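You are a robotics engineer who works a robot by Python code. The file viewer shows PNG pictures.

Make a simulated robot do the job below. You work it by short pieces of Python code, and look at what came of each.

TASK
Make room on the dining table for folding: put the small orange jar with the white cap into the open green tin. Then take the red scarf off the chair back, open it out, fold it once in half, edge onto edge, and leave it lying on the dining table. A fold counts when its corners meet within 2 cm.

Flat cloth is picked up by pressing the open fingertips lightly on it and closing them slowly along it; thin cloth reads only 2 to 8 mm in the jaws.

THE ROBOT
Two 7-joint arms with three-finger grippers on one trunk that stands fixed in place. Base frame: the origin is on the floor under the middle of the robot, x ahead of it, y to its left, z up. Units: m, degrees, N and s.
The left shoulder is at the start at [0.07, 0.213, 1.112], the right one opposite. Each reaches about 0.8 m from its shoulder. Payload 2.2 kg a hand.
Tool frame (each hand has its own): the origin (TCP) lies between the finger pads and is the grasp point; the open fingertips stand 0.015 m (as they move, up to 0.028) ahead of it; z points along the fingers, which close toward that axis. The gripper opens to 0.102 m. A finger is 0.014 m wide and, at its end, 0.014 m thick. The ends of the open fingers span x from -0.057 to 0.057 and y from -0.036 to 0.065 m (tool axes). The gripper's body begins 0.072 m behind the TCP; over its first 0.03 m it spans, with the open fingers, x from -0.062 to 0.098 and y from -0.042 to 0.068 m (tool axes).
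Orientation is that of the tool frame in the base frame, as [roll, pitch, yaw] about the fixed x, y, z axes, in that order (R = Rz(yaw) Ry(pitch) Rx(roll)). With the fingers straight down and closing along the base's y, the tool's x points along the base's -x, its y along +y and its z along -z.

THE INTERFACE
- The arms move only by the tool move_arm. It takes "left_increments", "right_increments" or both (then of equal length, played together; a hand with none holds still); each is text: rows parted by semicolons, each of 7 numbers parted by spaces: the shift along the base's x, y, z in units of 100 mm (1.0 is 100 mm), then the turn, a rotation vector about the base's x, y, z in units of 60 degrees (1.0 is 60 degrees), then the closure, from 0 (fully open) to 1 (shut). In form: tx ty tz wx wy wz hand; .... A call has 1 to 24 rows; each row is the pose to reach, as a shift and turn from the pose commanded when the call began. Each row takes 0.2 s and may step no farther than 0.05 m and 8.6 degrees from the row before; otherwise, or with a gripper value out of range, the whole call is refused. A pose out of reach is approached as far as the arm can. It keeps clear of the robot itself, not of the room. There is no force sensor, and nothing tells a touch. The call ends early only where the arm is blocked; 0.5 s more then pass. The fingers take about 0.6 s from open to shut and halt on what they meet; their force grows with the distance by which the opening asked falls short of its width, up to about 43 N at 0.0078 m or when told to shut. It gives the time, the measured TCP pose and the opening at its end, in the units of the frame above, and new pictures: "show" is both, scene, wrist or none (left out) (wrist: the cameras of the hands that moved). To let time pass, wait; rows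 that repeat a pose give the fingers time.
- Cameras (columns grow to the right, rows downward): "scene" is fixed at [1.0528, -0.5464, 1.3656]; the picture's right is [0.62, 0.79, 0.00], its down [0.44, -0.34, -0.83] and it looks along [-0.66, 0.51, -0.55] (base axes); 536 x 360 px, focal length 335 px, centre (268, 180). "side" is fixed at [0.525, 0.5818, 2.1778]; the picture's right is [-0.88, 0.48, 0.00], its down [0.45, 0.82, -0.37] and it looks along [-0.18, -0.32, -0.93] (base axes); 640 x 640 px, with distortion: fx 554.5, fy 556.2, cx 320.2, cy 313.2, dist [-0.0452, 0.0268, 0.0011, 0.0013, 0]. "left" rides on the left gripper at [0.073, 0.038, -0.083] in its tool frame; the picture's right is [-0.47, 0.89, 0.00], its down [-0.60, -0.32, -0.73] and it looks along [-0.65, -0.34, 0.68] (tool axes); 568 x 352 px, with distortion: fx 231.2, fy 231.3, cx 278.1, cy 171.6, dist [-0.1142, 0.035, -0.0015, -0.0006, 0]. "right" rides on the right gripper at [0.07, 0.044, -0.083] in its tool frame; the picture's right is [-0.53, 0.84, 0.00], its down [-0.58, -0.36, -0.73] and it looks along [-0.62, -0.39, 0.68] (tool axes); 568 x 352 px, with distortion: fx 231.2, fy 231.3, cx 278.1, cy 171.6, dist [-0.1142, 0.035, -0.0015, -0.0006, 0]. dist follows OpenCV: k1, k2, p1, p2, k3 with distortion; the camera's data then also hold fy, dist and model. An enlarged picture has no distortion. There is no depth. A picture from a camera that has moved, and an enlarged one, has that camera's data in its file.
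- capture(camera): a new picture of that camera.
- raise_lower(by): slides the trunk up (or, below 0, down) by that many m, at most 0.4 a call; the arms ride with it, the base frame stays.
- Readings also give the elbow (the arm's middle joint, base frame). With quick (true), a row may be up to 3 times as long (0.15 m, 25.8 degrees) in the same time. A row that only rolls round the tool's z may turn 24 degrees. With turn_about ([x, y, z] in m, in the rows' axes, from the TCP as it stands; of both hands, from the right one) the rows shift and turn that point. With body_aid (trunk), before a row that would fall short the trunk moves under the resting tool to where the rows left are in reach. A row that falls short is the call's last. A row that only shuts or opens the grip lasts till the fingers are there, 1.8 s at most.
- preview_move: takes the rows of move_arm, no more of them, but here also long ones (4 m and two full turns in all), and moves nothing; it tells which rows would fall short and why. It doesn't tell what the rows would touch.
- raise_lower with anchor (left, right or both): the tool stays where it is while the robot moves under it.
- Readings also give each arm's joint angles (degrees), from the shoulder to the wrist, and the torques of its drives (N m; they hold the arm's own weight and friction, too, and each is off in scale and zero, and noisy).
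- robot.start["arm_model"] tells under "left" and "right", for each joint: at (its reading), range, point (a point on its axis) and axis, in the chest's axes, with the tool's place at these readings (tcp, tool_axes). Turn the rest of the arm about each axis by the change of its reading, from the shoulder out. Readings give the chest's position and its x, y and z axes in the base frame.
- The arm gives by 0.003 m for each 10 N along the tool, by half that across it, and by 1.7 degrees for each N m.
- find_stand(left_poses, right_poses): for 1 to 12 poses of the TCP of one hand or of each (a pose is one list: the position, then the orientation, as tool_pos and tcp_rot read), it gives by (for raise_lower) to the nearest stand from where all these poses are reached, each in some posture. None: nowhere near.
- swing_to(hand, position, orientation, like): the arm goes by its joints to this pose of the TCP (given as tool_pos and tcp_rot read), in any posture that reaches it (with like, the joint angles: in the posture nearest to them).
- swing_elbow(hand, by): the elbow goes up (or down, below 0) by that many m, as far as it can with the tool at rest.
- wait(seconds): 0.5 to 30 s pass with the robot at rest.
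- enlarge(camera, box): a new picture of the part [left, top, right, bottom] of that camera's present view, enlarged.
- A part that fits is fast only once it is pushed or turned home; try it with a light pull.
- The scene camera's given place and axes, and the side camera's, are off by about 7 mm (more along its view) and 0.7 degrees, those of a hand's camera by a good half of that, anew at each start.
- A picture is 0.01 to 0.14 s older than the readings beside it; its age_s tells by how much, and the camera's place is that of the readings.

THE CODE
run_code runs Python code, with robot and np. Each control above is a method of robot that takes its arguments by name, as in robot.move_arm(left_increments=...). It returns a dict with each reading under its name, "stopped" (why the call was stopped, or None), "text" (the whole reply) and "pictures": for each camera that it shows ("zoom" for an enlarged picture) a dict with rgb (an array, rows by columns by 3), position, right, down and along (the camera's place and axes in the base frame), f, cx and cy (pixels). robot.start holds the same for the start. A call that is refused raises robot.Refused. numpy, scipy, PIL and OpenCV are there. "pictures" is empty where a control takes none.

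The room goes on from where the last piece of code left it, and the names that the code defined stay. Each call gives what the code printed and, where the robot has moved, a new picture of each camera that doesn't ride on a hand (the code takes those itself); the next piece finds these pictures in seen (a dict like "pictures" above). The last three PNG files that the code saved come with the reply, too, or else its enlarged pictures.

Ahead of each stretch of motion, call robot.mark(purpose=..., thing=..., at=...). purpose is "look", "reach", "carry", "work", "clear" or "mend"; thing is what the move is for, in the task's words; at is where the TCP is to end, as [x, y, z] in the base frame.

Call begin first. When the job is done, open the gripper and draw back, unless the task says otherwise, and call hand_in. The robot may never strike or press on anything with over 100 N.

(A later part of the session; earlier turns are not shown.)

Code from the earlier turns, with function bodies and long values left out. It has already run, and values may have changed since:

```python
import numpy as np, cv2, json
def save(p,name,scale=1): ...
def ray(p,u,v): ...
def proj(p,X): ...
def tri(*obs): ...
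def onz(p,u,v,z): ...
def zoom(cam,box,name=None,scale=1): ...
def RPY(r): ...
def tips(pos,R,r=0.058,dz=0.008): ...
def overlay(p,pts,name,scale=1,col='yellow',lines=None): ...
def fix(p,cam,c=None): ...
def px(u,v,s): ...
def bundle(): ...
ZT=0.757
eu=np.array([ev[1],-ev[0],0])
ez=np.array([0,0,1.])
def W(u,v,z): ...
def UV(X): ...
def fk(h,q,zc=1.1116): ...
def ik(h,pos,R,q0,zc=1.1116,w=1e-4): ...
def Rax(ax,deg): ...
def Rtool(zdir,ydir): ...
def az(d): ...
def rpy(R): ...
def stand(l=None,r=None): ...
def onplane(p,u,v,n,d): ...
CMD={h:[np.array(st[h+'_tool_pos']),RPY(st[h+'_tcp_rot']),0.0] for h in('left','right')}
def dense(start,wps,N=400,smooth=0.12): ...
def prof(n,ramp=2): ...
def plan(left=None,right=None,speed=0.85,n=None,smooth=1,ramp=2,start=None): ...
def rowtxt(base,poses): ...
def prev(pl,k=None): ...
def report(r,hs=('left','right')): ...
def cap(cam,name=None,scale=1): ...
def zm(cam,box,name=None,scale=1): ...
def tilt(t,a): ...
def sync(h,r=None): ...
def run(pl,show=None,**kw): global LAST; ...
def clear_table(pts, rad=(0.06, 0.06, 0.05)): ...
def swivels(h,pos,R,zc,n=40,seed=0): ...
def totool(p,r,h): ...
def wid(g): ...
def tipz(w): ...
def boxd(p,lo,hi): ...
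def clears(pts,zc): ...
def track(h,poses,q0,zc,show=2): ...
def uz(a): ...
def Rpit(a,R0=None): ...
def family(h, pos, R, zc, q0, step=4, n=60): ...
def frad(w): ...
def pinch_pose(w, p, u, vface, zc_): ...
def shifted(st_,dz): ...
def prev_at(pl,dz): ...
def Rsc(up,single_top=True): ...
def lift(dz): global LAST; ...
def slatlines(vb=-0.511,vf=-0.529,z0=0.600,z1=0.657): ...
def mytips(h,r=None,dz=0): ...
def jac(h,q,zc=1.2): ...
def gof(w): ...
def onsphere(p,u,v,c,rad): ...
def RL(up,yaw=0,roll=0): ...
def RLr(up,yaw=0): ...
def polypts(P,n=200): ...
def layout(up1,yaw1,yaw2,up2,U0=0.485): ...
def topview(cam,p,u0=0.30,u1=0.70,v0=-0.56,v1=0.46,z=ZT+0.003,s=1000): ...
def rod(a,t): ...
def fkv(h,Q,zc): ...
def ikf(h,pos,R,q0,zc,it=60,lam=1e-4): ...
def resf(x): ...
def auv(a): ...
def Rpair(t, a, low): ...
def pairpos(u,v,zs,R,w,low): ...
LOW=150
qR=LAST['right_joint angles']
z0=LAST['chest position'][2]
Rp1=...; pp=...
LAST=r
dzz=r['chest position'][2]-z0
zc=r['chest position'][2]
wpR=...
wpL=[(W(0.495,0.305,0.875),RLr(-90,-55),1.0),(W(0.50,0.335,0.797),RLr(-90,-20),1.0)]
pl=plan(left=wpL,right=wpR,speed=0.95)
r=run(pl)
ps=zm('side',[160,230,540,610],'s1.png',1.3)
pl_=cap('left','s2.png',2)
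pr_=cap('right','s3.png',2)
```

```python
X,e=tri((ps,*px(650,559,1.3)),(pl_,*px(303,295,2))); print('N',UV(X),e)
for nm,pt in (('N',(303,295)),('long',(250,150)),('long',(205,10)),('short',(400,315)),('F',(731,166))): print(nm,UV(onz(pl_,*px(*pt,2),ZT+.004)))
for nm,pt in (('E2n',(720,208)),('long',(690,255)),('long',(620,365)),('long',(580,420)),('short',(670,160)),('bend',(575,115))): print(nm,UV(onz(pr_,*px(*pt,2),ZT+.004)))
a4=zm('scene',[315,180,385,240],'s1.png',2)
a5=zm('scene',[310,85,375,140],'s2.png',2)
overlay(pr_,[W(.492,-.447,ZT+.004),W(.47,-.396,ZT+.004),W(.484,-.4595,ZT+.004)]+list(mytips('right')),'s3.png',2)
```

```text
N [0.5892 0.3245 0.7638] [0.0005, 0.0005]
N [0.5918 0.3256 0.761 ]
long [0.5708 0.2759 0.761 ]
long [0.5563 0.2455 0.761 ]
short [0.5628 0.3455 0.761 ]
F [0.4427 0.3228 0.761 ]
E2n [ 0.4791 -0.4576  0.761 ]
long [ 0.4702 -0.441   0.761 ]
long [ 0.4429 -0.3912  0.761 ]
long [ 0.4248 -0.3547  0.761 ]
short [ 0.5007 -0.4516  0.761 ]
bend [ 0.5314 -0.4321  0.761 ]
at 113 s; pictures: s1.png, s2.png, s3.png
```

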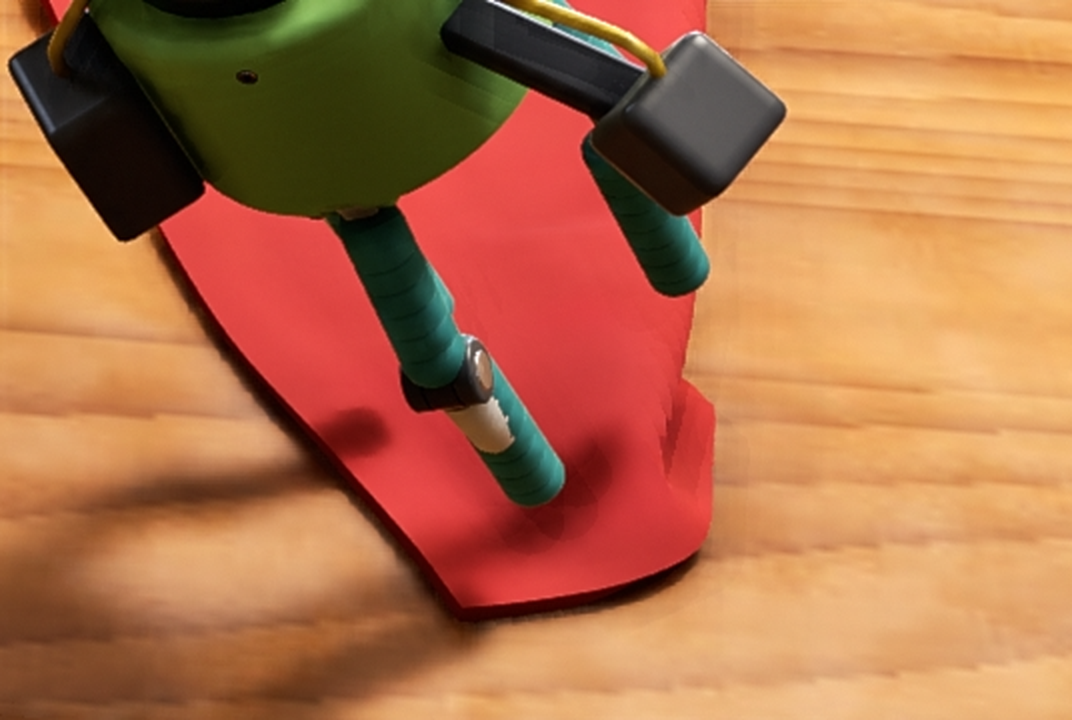

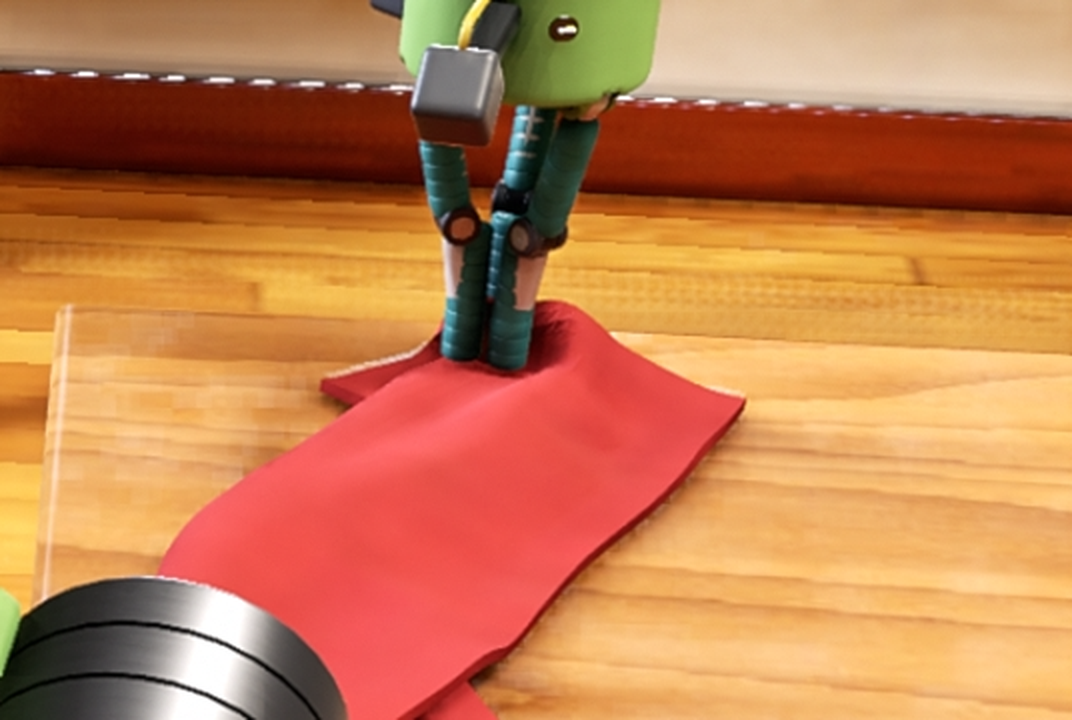

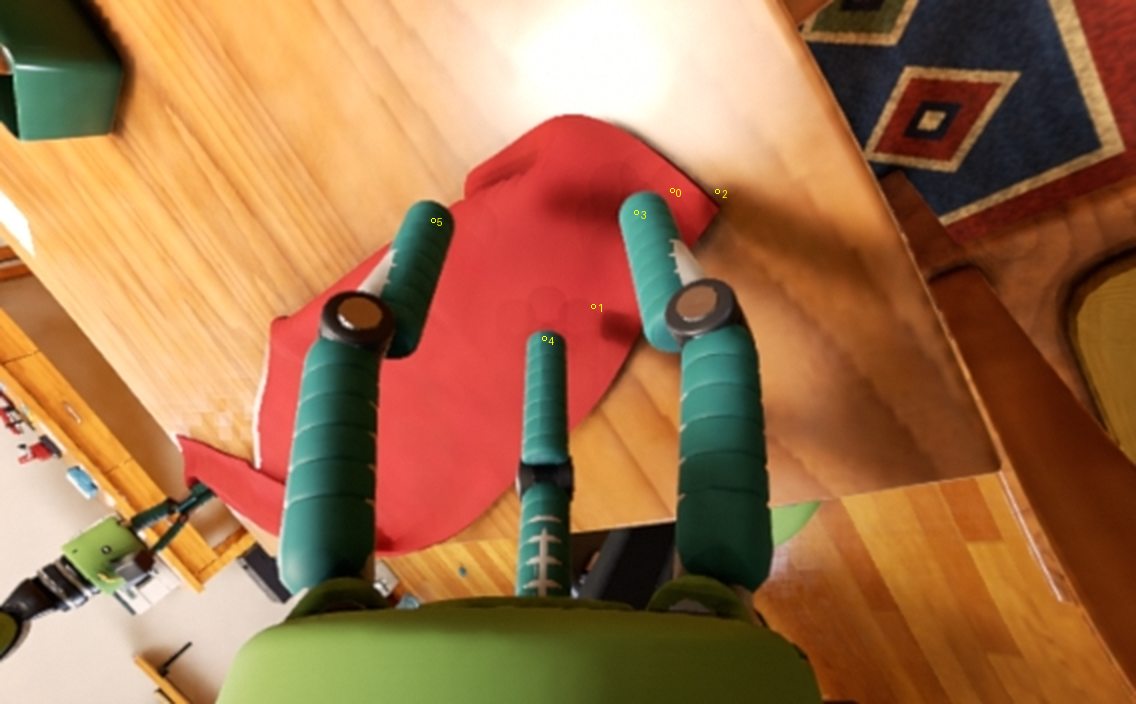

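```python
print('E2n scene',UV(onz(a4,*px(465,606,2),ZT+.004)))
eR=np.array(LAST['right_tool_pos'])-CMD['right'][0]; eL=np.array(LAST['left_tool_pos'])-CMD['left'][0]
PR=(0.4745,-0.4145); Rp1=Rpair(30,20,150)
ppR=pairpos(*PR,ZT+0.001,Rp1,0.052,150)-eR
RpL=Rpair(25,-24,150)
N=np.array([0.5905,0.325]); a_=np.radians(66); PL=N-0.041*np.array([np.cos(a_),np.sin(a_)])+0.015*np.array([-np.sin(a_),np.cos(a_)]); print(PL)
ppL=pairpos(*PL,ZT+0.001,RpL,0.052,150)
p0,R0,_=CMD['left']
rowsL=[(p0+ez*0.002,R0,0.6),(p0+ez*0.006,R0,0.47)]
rowsL+=plan(left=[(p0+ez*0.04+eu*0.01,R0,0.47),(ppL+ez*0.04,RpL,0.47)],start={'left':list(rowsL[-1])},speed=0.8)['left']
rowsR=plan(right=[(ppR+ez*0.012,Rp1,0.47),(ppR,Rp1,0.47)],n=len(rowsL))['right']
pl={'left':rowsL,'right':rowsR}; print(len(rowsL),prev(pl))
robot.mark(purpose='reach',thing='red scarf corners',at=list(map(float,ppL+ez*0.04)))
r=run(pl)
print([UV(x).round(4) for x in mytips('right')])
ps=zm('side',[160,230,540,610],'s1.png',1.3)
pl_=cap('left','s2.png',2); a4=zm('scene',[315,180,385,240],'s3.png',2)
```

```text
E2n scene [ 0.4791 -0.4545  0.761 ]
[0.56012062 0.29364569]
11 every row is in reach
left uvz [0.5636 0.2907 0.8318] err mm [-1.4 -1.9  1.8] deg 0.4 w 0.0525 q [29.4, 123.7, -93.8, 110.2, -25.8, 5.3, -77.5] elbow [0.3423 0.3419 1.2615] tq [-0.13, 12.17, 3.51, -2.97, -0.01, -0.22, 0.06]
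right uvz [ 0.4776 -0.4149  0.7962] err mm [0.4 1.4 0.9] deg 0.2 w 0.0525 q [77.9, 2.3, -104.2, 40.4, -68.7, 45.5, -5.5] elbow [ 0.1209 -0.3971  1.0709] tq [12.53, -2.12, 2.68, -0.86, -0.5, -0.65, -0.32]
t 116.3 chest [-0.001, 0.0001, 1.1387] stopped None
[array([ 0.4866, -0.4419,  0.7645]), array([ 0.467 , -0.3883,  0.7647]), array([ 0.5171, -0.4004,  0.7894])]
at 116 s; pictures: scene, side, s1.png, s2.png, s3.png
```

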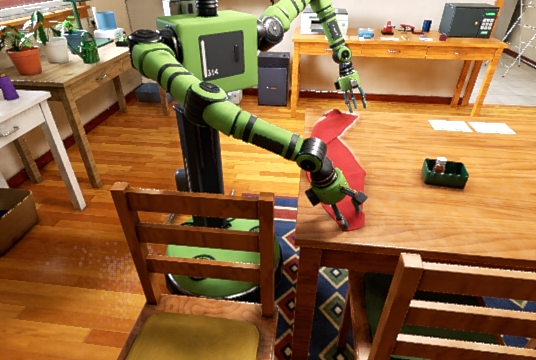

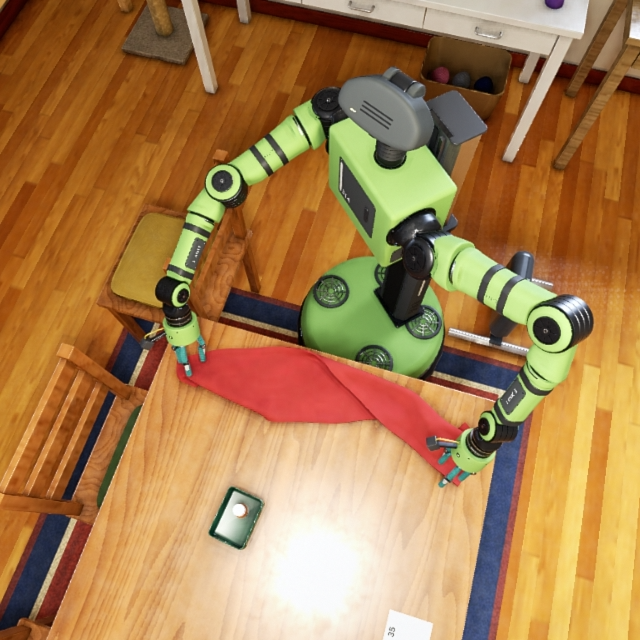

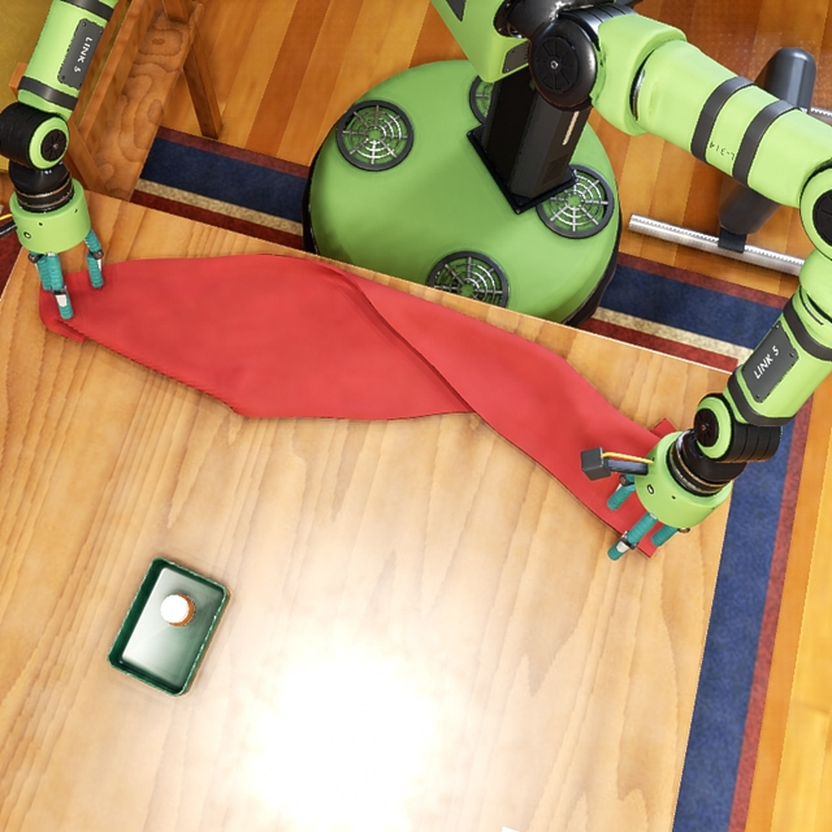

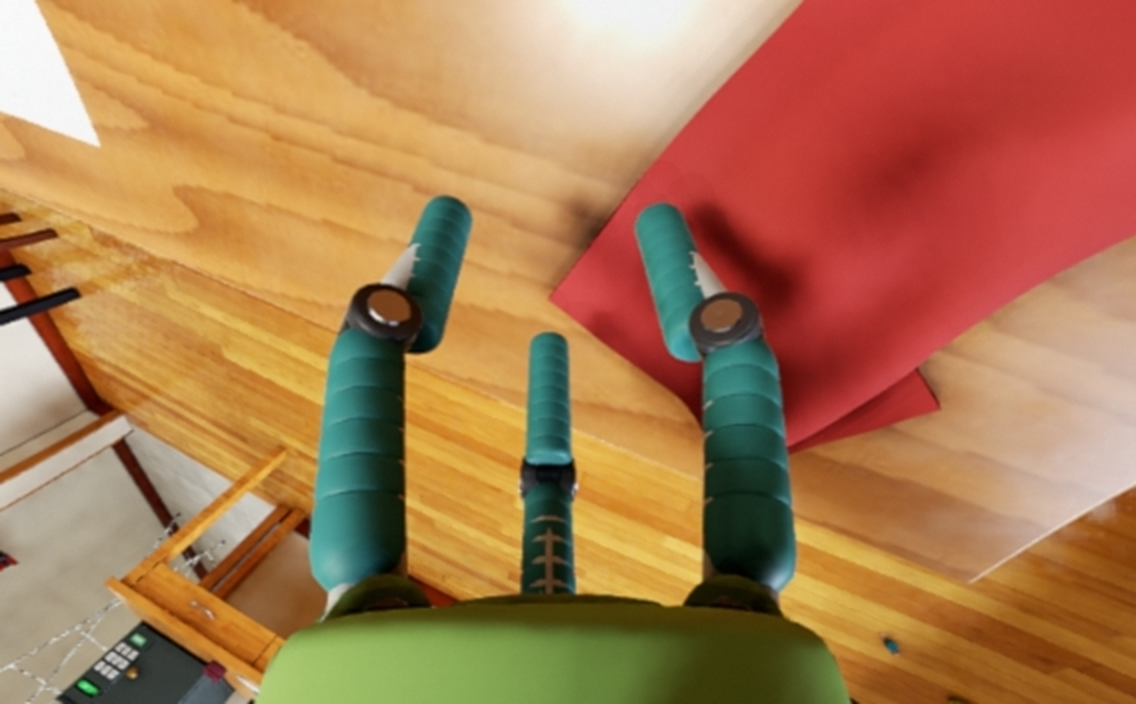

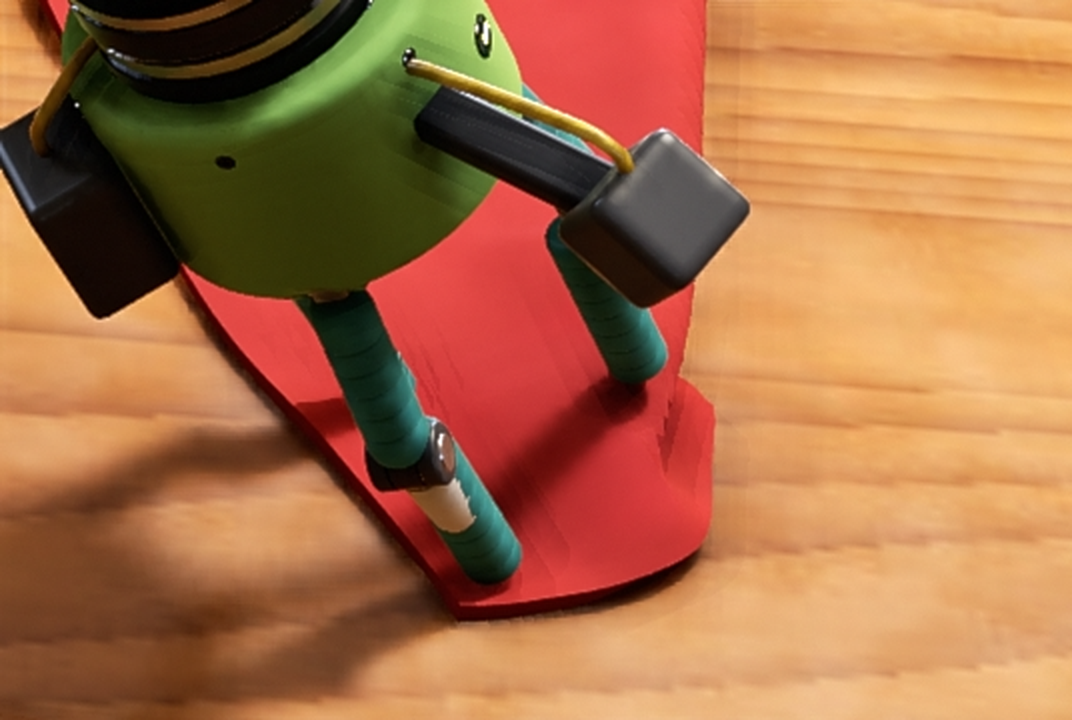

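```python
for nm,pt in (('N',(551,298)),('long',(640,180)),('long',(800,2)),('short',(680,400))): print(nm,UV(onz(pl_,*px(*pt,2),ZT+.006)))
N=UV(onz(pl_,*px(551,298,2),ZT+.006))[:2]; B=UV(onz(pl_,*px(640,180,2),ZT+.006))[:2]; d=(B-N)/np.linalg.norm(B-N); print(np.degrees(np.arctan2(d[1],d[0])))
PL=N+0.042*d+0.016*np.array([d[1],-d[0]]); print(PL)
eL=np.array(LAST['left_tool_pos'])-CMD['left'][0]
ppL=pairpos(*PL,ZT+0.002,RpL,0.052,150)-eL
print([UV(x).round(3) for x in tips(ppL+eL,RpL,frad(.052),tipz(.052))])
pl=plan(left=[(ppL+ez*0.012,RpL,0.47),(ppL,RpL,0.47)],n=5); print(prev(pl))
robot.mark(purpose='reach',thing='red scarf corner',at=list(map(float,ppL)))
r=run(pl); print([UV(x).round(4) for x in mytips('left')])
pl_=cap('left','s2.png',2)
```

```text
N [0.586  0.3236 0.763 ]
long [0.5629 0.2654 0.763 ]
long [0.5332 0.2049 0.763 ]
short [0.519  0.3501 0.763 ]
-111.64848517106799
[0.55563429 0.29046506]
[array([0.547, 0.263, 0.76 ]), array([0.57 , 0.315, 0.76 ]), array([0.599, 0.271, 0.78 ])]
every row is in reach
left uvz [0.5635 0.2899 0.7969] err mm [-1.4  1.   7.6] deg 0.4 w 0.0528 q [32.9, 117.8, -98.8, 107.3, -26.7, 1.6, -78.3] elbow [0.3516 0.3482 1.2329] tq [-1.27, 8.2, 1.55, -2.53, -0.08, 0.08, 0.1]
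t 117.7 chest [-0.0013, -0.0025, 1.1386] stopped None
[array([0.5487, 0.265 , 0.7655]), array([0.5719, 0.3175, 0.7654]), array([0.6014, 0.2731, 0.7867])]
at 118 s; pictures: scene, side, s2.png
```

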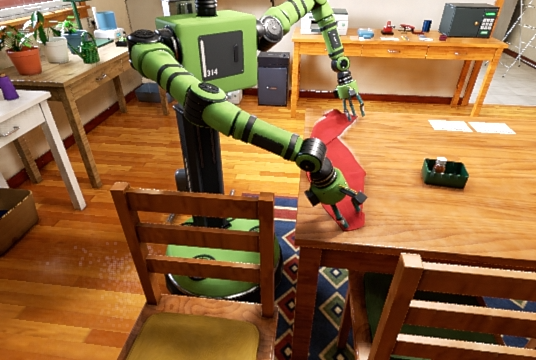

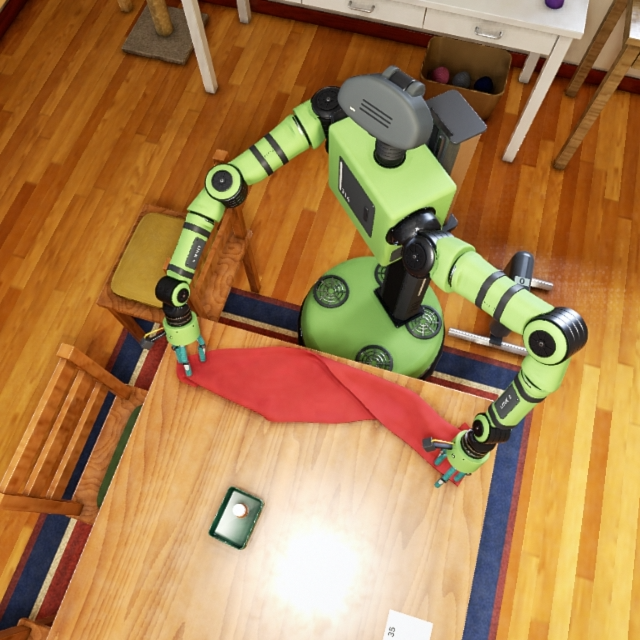

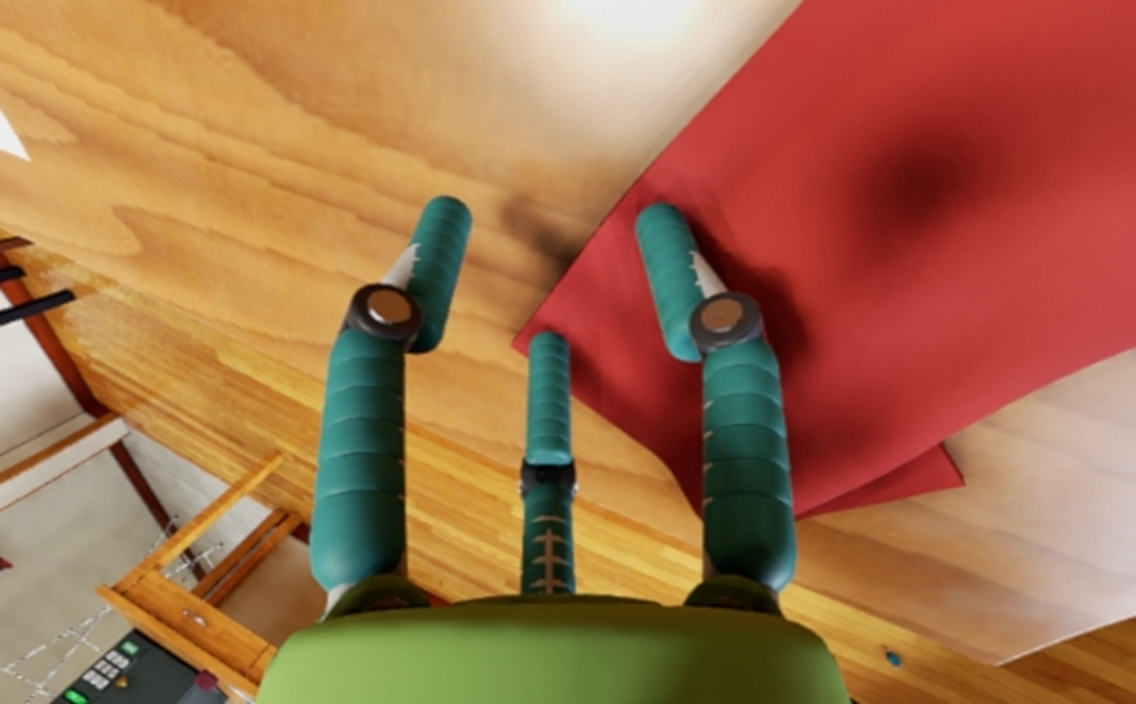

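```python
def pinch_rows(h,low,w0=0.052,w1=0.010,n=10):
    p0,R,_=CMD[h]; base=pairpos(0,0,0,R,w0,low); rows=[]
    for w in np.linspace(w0,w1,n+1)[1:]: rows.append((p0+pairpos(0,0,0,R,w,low)-base,R,gof(w)))
    pe=p0+pairpos(0,0,0,R,0.005,low)-base
    rows+=[(pe,R,0.96),(pe,R,1.0),(pe,R,1.0)]
    return rows
pl={'left':pinch_rows('left',150),'right':pinch_rows('right',150)}; print(prev(pl),[round(x[2],2) for x in pl['left']])
robot.mark(purpose='reach',thing='red scarf corners',at=list(map(float,pl['left'][-1][0])))
r=run(pl)
pl_=cap('left','s1.png',2); pr_=cap('right','s2.png',2); a4=zm('scene',[315,180,385,240],'s3.png',2)
```

```text
every row is in reach [0.51, 0.55, 0.59, 0.63, 0.68, 0.72, 0.76, 0.8, 0.84, 0.89, 0.96, 1.0, 1.0]
left uvz [0.5552 0.291  0.7919] err mm [ 1.4 -0.5  8.2] deg 0.6 w 0.0052 q [35.8, 118.0, -102.2, 108.1, -27.6, 0.4, -79.1] elbow [0.3447 0.353  1.2298] tq [-2.71, 8.31, -0.74, -2.05, -0.05, 0.59, 0.08]
right uvz [ 0.4703 -0.4177  0.7912] err mm [1.4 3.1 2.3] deg 0.5 w 0.0045 q [77.7, 4.3, -104.7, 43.3, -69.4, 44.0, -4.6] elbow [ 0.1118 -0.4009  1.0667] tq [12.96, -0.66, 2.62, -0.9, -0.71, -0.18, -0.28]
t 125.4 chest [-0.0015, -0.0019, 1.1384] stopped None
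at 125 s; pictures: scene, side, s1.png, s2.png, s3.png
```

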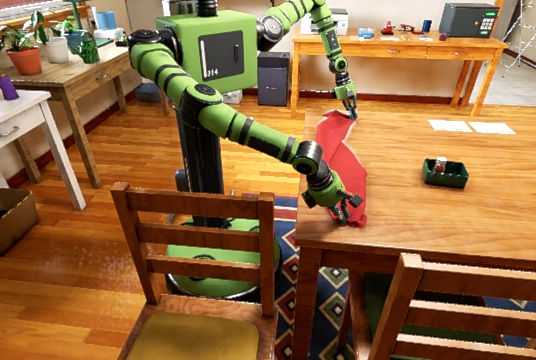

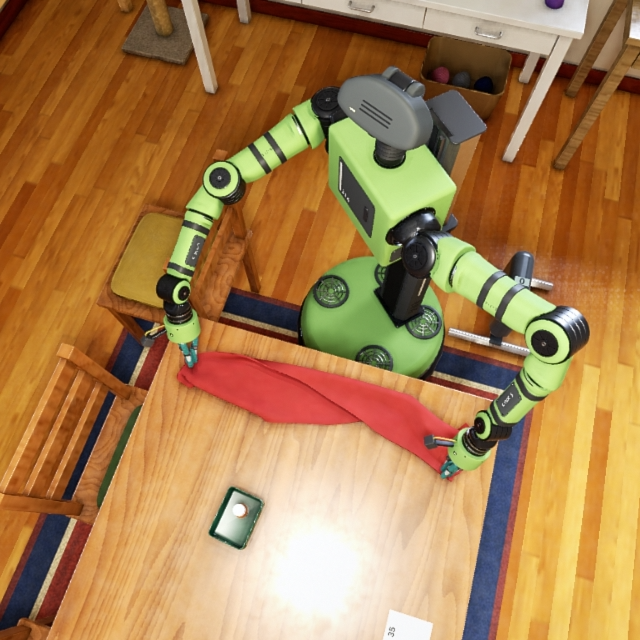

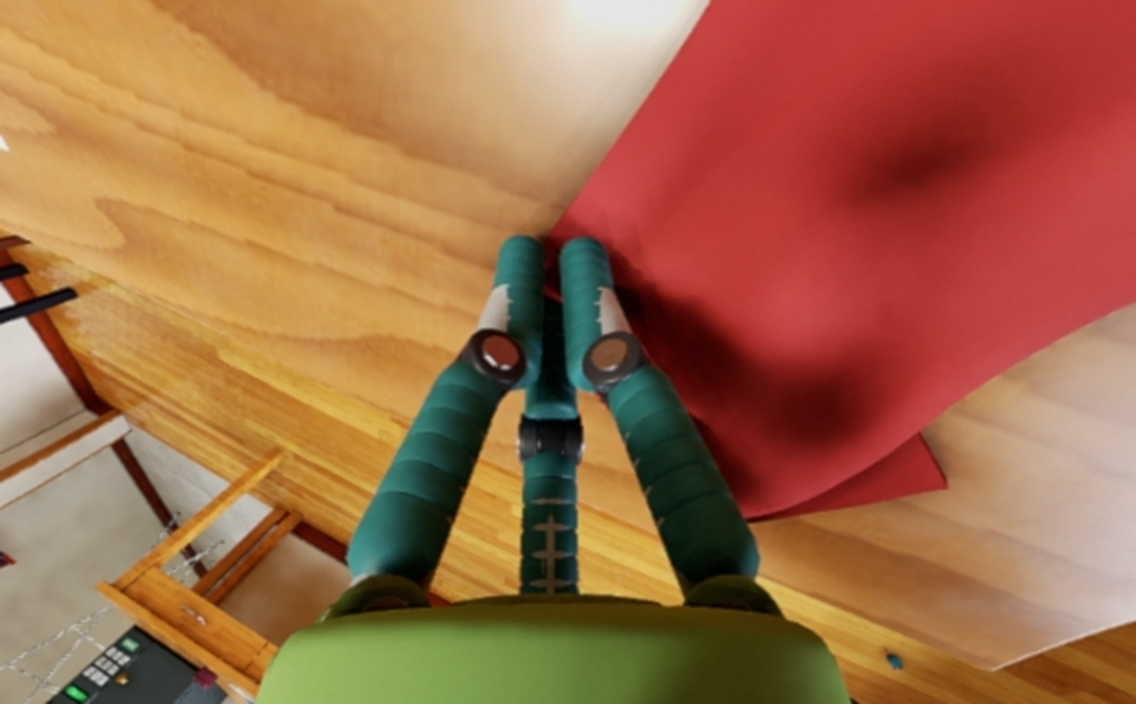

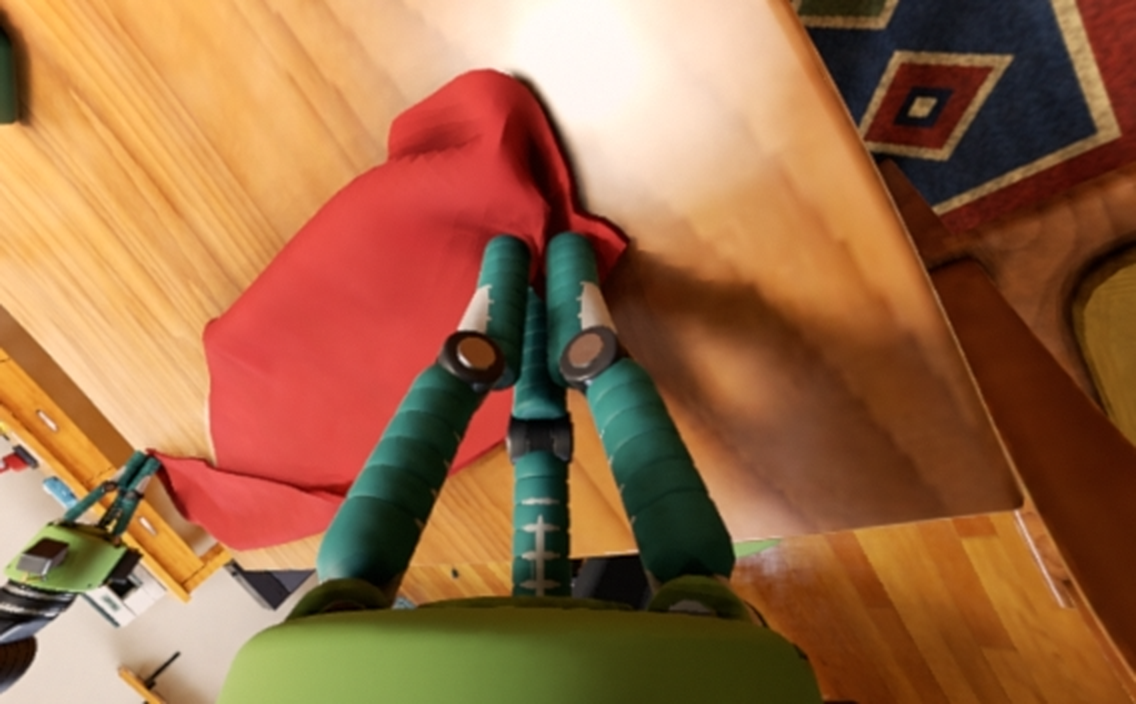

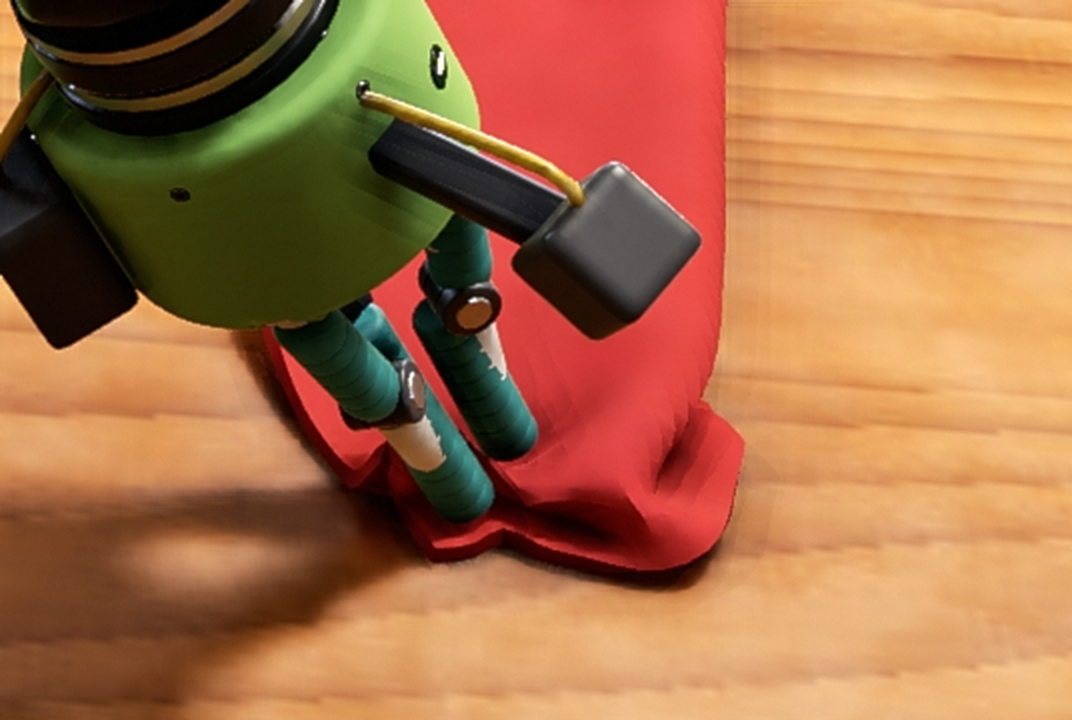

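```python
wpL=[(CMD['left'][0]+ez*0.04,CMD['left'][1],1),(W(0.55,0.31,0.93),Rpair(38,-10,150),1),(W(0.545,0.32,1.03),Rpair(48,0,150),1)]
wpR=[(CMD['right'][0]+ez*0.035,CMD['right'][1],1),(W(0.51,-0.412,0.93),Rpair(38,5,150),1),(W(0.54,-0.41,1.035),Rpair(48,-5,150),1)]
pl=plan(left=wpL,right=wpR,n=13); print(prev(pl))
print([round(float(np.linalg.norm(a[0]-b[0])),3) for a,b in zip(pl['left'],pl['right'])])
zc=LAST['chest position'][2]
track('left',pl['left'],LAST['left_joint angles'],zc,show=3); track('right',pl['right'],LAST['right_joint angles'],zc,show=3)
```

```text
left hand would fall short: row 9, 10, 11, 12, 13 (row 9: joint 2 at its end (1 is at the shoulder); short by 0.014 m and 2.0 degrees; another posture of the arm reaches the last pose; with body_aid the robot looks for a place from which the rows are in reach)
[0.717, 0.717, 0.716, 0.717, 0.718, 0.72, 0.722, 0.723, 0.725, 0.727, 0.728, 0.729, 0.73]
1 [0.554 0.292 0.791] [  35.  119. -102.  108.  -28.    1.  -79.] e 0.0 elb [0.344 0.351 1.232] {'chair': 0.597, 'table': 0.178, 'chest': 0.185}
4 [0.554 0.295 0.851] [ 33. 129. -97. 116. -26.   2. -77.] e 0.0 elb [0.312 0.347 1.277] {'chair': 0.597, 'table': 0.232, 'chest': 0.171}
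7 [0.551 0.308 0.917] [ 37. 141. -97. 123. -23.  -1. -74.] e 0.0 elb [0.255 0.346 1.309] {'chair': 0.597, 'table': 0.282, 'chest': 0.148}
10 [0.547 0.316 0.984] [-66. 147. -92. 129. -62. -94.  24.] e 0.0024 elb [0.486 0.083 1.236] {'chair': 0.597, 'table': 0.331, 'chest': 0.142}
13 [0.545 0.32  1.03 ] [ -66.  147.  -99.  130.  -62. -101.   29.] e 0.0102 elb [0.485 0.083 1.239] {'chair': 0.597, 'table': 0.36, 'chest': 0.141}
1 [ 0.467 -0.419  0.797] [  79.    6. -105.   47.  -70.   44.   -2.] e 0.0 elb [ 0.106 -0.412  1.073] {'chair': 0.06, 'table': 0.175, 'chest': 0.073}
4 [ 0.475 -0.418  0.859] [  86.   10. -104.   58.  -76.   43.   12.] e 0.0 elb [ 0.093 -0.431  1.109] {'chair': 0.109, 'table': 0.231, 'chest': 0.084}
7 [ 0.507 -0.412  0.922] [  92.    8. -106.   60.  -80.   41.   29.] e 0.0 elb [ 0.103 -0.424  1.144] {'chair': 0.164, 'table': 0.284, 'chest': 0.08}
10 [ 0.528 -0.41   0.989] [ 100.    7. -107.   63.  -85.   38.   44.] e 0.0 elb [ 0.104 -0.42   1.181] {'chair': 0.216, 'table': 0.337, 'chest': 0.077}
13 [ 0.54  -0.41   1.035] [ 104.    6. -107.   64.  -88.   37.   54.] e 0.0 elb [ 0.104 -0.414  1.204] {'chair': 0.249, 'table': 0.371, 'chest': 0.074}
at 125 s; pictures: scene, side
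```

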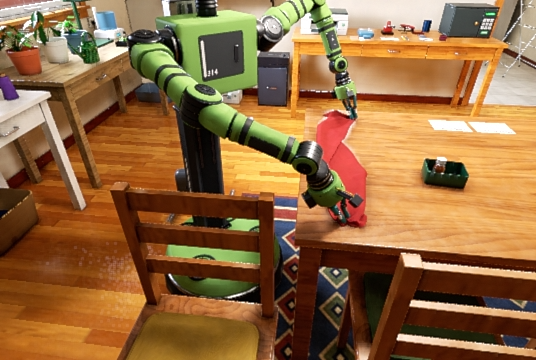

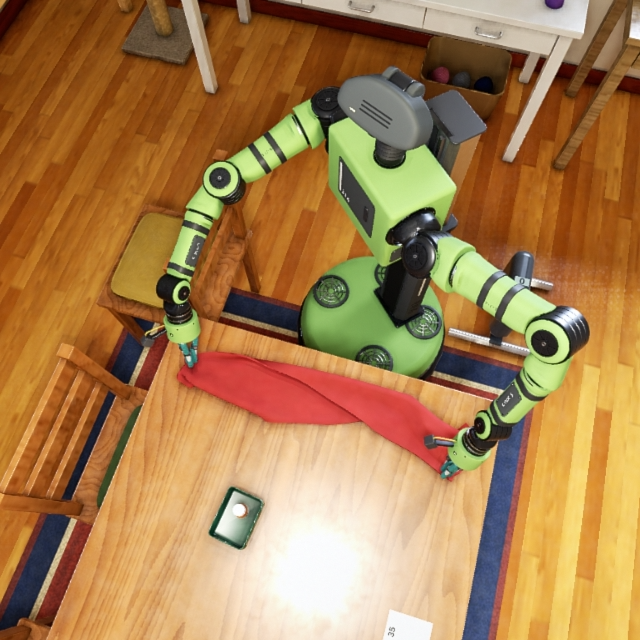

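```python
dz=0.12
st={h:[CMD[h][0]+ez*dz,CMD[h][1],1] for h in CMD}
wpL=[(W(0.55,0.32,1.02),Rpair(40,0,150),1)]
wpR=[(W(0.54,-0.41,1.025),Rpair(48,-5,150),1)]
pl=plan(left=wpL,right=wpR,n=8,start=st); print(prev_at(pl,dz))
st2={h:list(pl[h][-1]) for h in pl}
pl2=plan(left=[(W(0.545,0.32,0.93),Rpair(42,0,150),1),(W(0.47,0.32,0.83),Rpair(45,0,150),1),(W(0.395,0.32,0.79),Rpair(45,0,150),1)],right=[(W(0.545,-0.41,0.93),Rpair(48,-5,150),1),(W(0.47,-0.41,0.83),Rpair(35,-10,150),1),(W(0.395,-0.41,0.795),Rpair(18,-15,150),1)],start=st2,n=14)
print(prev_at({h:pl[h]+pl2[h] for h in pl},dz))
track('left',pl['left']+pl2['left'],LAST['left_joint angles'],zc+dz,show=3); track('right',pl['right']+pl2['right'],LAST['right_joint angles'],zc+dz,show=3)
```

```text
every row is in reach
every row is in reach
1 [0.554 0.294 0.91 ] [  37.  119. -103.  109.  -27.   -1.  -79.] e 0.0 elb [0.342 0.353 1.351] {'chair': 0.65, 'table': 0.295, 'chest': 0.185}
4 [0.552 0.306 0.962] [  36.  128. -102.  118.  -23.   -8.  -75.] e 0.0 elb [0.307 0.354 1.387] {'chair': 0.65, 'table': 0.335, 'chest': 0.172}
7 [0.55  0.318 1.014] [  36.  137. -100.  125.  -19.  -15.  -72.] e 0.0 elb [0.274 0.348 1.419] {'chair': 0.65, 'table': 0.372, 'chest': 0.156}
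10 [0.55  0.32  0.995] [  39.  134. -104.  125.  -20.  -20.  -72.] e 0.0 elb [0.278 0.358 1.4  ] {'chair': 0.65, 'table': 0.35, 'chest': 0.162}
13 [0.543 0.32  0.919] [  53.  123. -122.  118.  -31.  -29.  -68.] e 0.0 elb [0.3   0.378 1.332] {'chair': 0.65, 'table': 0.27, 'chest': 0.178}
16 [0.501 0.32  0.857] [  68.  116. -147.  114.  -45.  -42.  -58.] e 0.0 elb [0.313 0.382 1.281] {'chair': 0.65, 'table': 0.204, 'chest': 0.185}
19 [0.441 0.32  0.81 ] [  37.   85. -147.  110.  -44.  -76.  -32.] e 0.0 elb [0.415 0.31  1.212] {'chair': 0.65, 'table': 0.164, 'chest': 0.196}
22 [0.395 0.32  0.79 ] [  26.   74. -145.  108.  -40.  -88.  -27.] e 0.0 elb [0.417 0.289 1.159] {'chair': 0.65, 'table': 0.164, 'chest': 0.189}
1 [ 0.471 -0.418  0.915] [  79.    6. -106.   47.  -71.   42.   -1.] e 0.0 elb [ 0.106 -0.411  1.192] {'chair': 0.164, 'table': 0.291, 'chest': 0.073}
4 [ 0.504 -0.414  0.967] [  86.    7. -111.   57.  -78.   31.   24.] e 0.0 elb [ 0.106 -0.419  1.226] {'chair': 0.203, 'table': 0.326, 'chest': 0.077}
7 [ 0.536 -0.41   1.018] [  94.    3. -119.   61.  -95.   23.   59.] e 0.0 elb [ 0.119 -0.409  1.263] {'chair': 0.244, 'table': 0.357, 'chest': 0.072}
10 [ 0.543 -0.41   0.998] [  90.    1. -119.   57. -100.   21.   63.] e 0.0 elb [ 0.126 -0.401  1.246] {'chair': 0.226, 'table': 0.334, 'chest': 0.068}
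13 [ 0.543 -0.41   0.916] [  78.   -4. -118.   42.  -94.   18.   50.] e 0.0 elb [ 0.137 -0.372  1.183] {'chair': 0.164, 'table': 0.256, 'chest': 0.053}
16 [ 0.496 -0.41   0.851] [  75.   -2. -123.   46. -100.   20.   61.] e 0.0 elb [ 0.127 -0.377  1.166] {'chair': 0.123, 'table': 0.211, 'chest': 0.055}
19 [ 0.436 -0.41   0.809] [  75.    1. -125.   52.  -99.   29.   64.] e 0.0 elb [ 0.115 -0.391  1.163] {'chair': 0.104, 'table': 0.193, 'chest': 0.062}
22 [ 0.395 -0.41   0.795] [  75.    3. -125.   56.  -94.   36.   63.] e 0.0 elb [ 0.107 -0.4    1.166] {'chair': 0.098, 'table': 0.192, 'chest': 0.067}
at 125 s; pictures: scene, side
```

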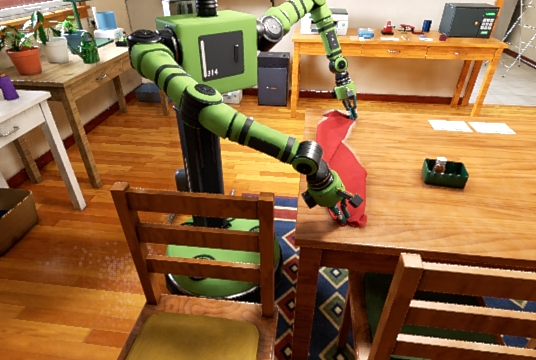

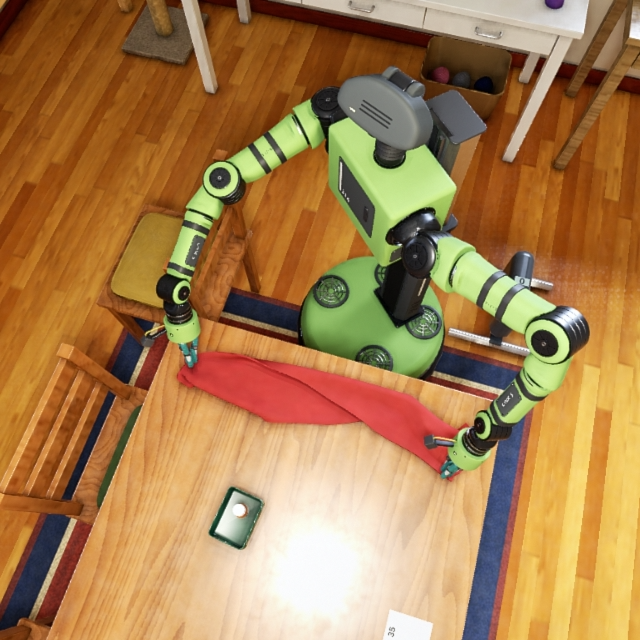

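```python
robot.mark(purpose='work',thing='red scarf (open it out)',at=list(map(float,wpL[-1][0])))
r=lift(0.12)
if min(r['left_gripper_width'],r['right_gripper_width'])>0.002:
    pl=plan(left=wpL,right=wpR,n=8); t=prev(pl); print(t)
    if 'every row' in t: r=run(pl)
ps=zm('side',[140,230,540,630],'s1.png',1.3); pc=zm('scene',[250,40,450,260],'s2.png',2)
```

```text
left uvz [0.5555 0.292  0.9041] err mm [1.  0.4 0.4] deg 0.2 w 0.0052 q [35.9, 117.9, -102.5, 108.0, -30.6, 0.7, -76.3] elbow [0.3457 0.3513 1.3445] tq [-0.74, 12.2, 3.71, -2.44, 0.0, -0.28, 0.11]
right uvz [ 0.47   -0.4179  0.9052] err mm [ 1.3  2.7 -3.7] deg 0.5 w 0.0045 q [78.2, 4.1, -106.5, 43.2, -67.7, 43.7, -4.8] elbow [ 0.1131 -0.4059  1.1868] tq [17.28, -1.41, 4.77, -1.05, -0.29, -1.0, -0.29]
t 127.6 chest [0.0002, 0.0004, 1.2554] stopped None
every row is in reach
left uvz [0.5513 0.3192 1.0216] err mm [1.5 0.4 1.6] deg 0.2 w 0.0048 q [35.3, 138.6, -99.3, 126.6, -17.1, -15.7, -71.5] elbow [0.268  0.3473 1.4257] tq [-1.2, 10.51, 3.48, -2.74, -0.22, -0.63, 0.11]
right uvz [ 0.5414 -0.4087  1.0227] err mm [ 0.   1.9 -2.3] deg 0.2 w 0.0045 q [96.7, 0.9, -125.1, 60.7, -93.2, 18.4, 65.1] elbow [ 0.1248 -0.3991  1.2757] tq [16.73, -0.02, 5.1, -4.06, -0.64, -1.27, -0.28]
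t 130.7 chest [0.0006, 0.0007, 1.2583] stopped None
at 131 s; pictures: scene, side, s1.png, s2.png
```

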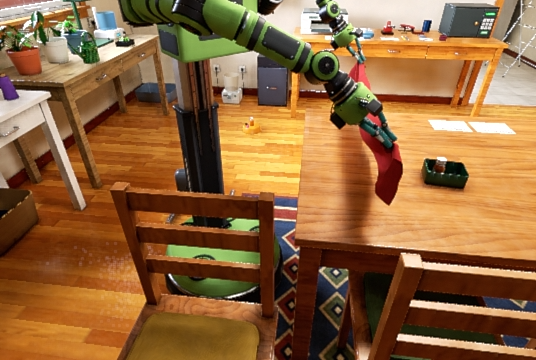

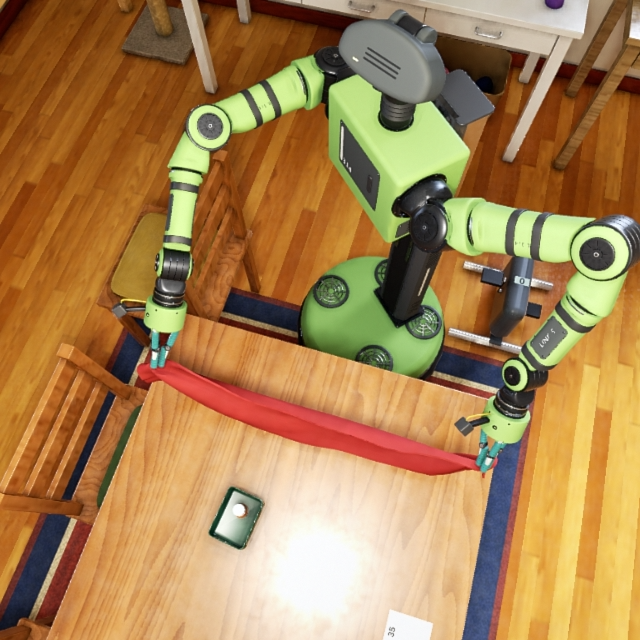

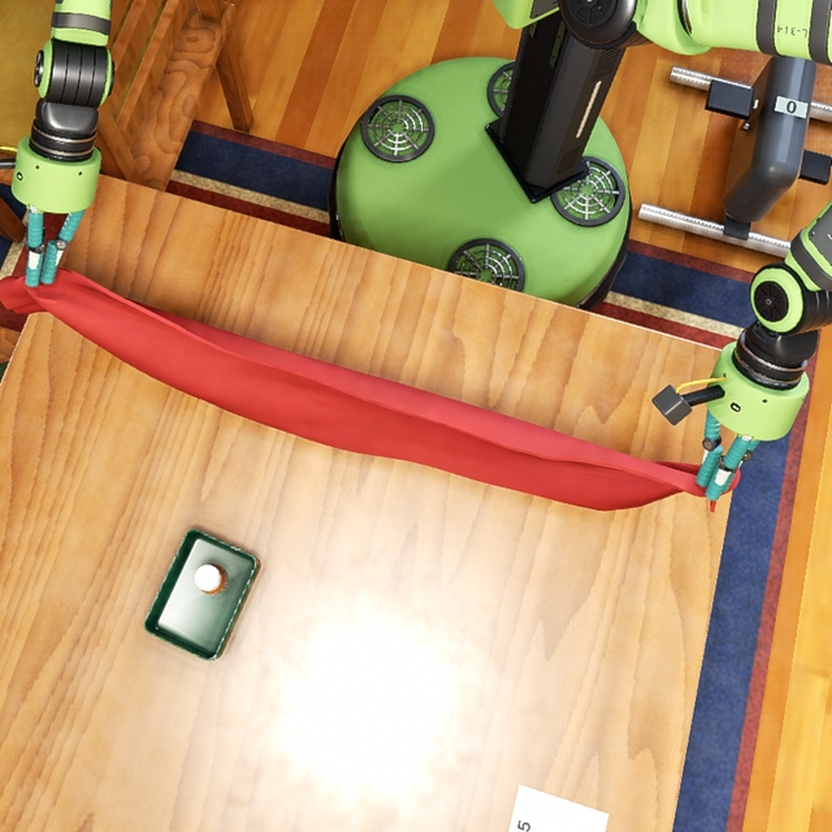

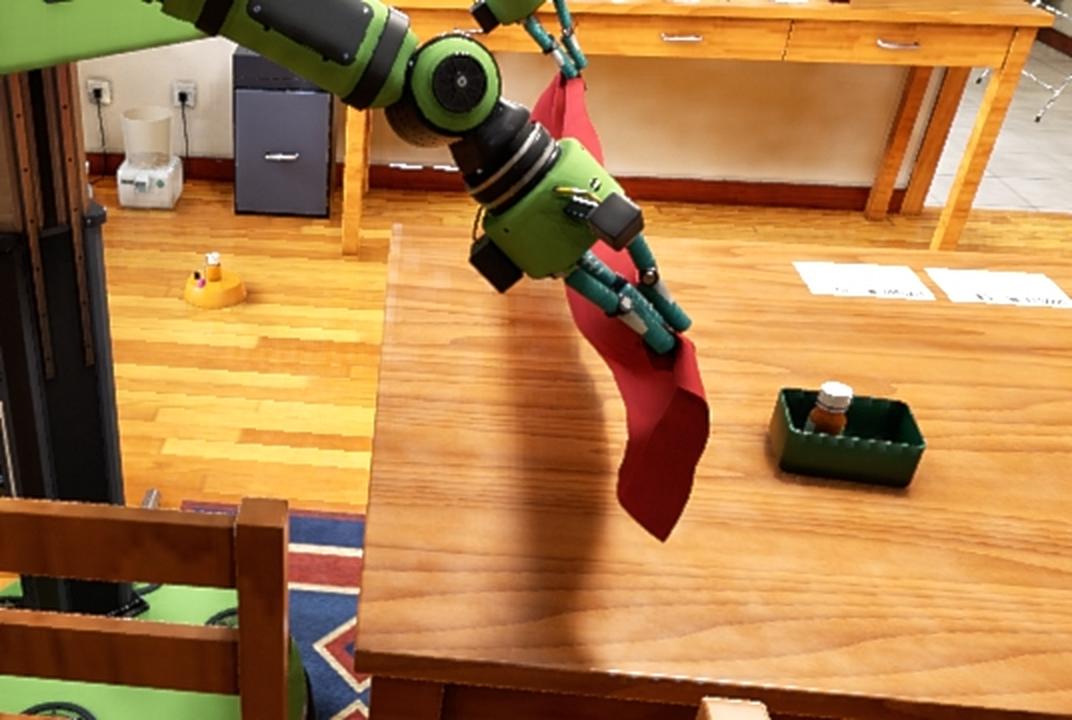

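```python
pl_=cap('left','s1.png',2); pr_=cap('right','s2.png',2); a1=zm('side',[290,380,500,500],'s3.png',1.6)
print(a1['rgb'].shape)
```

```text
(640, 640, 3)
at 135 s; pictures: s1.png, s2.png, s3.png
```

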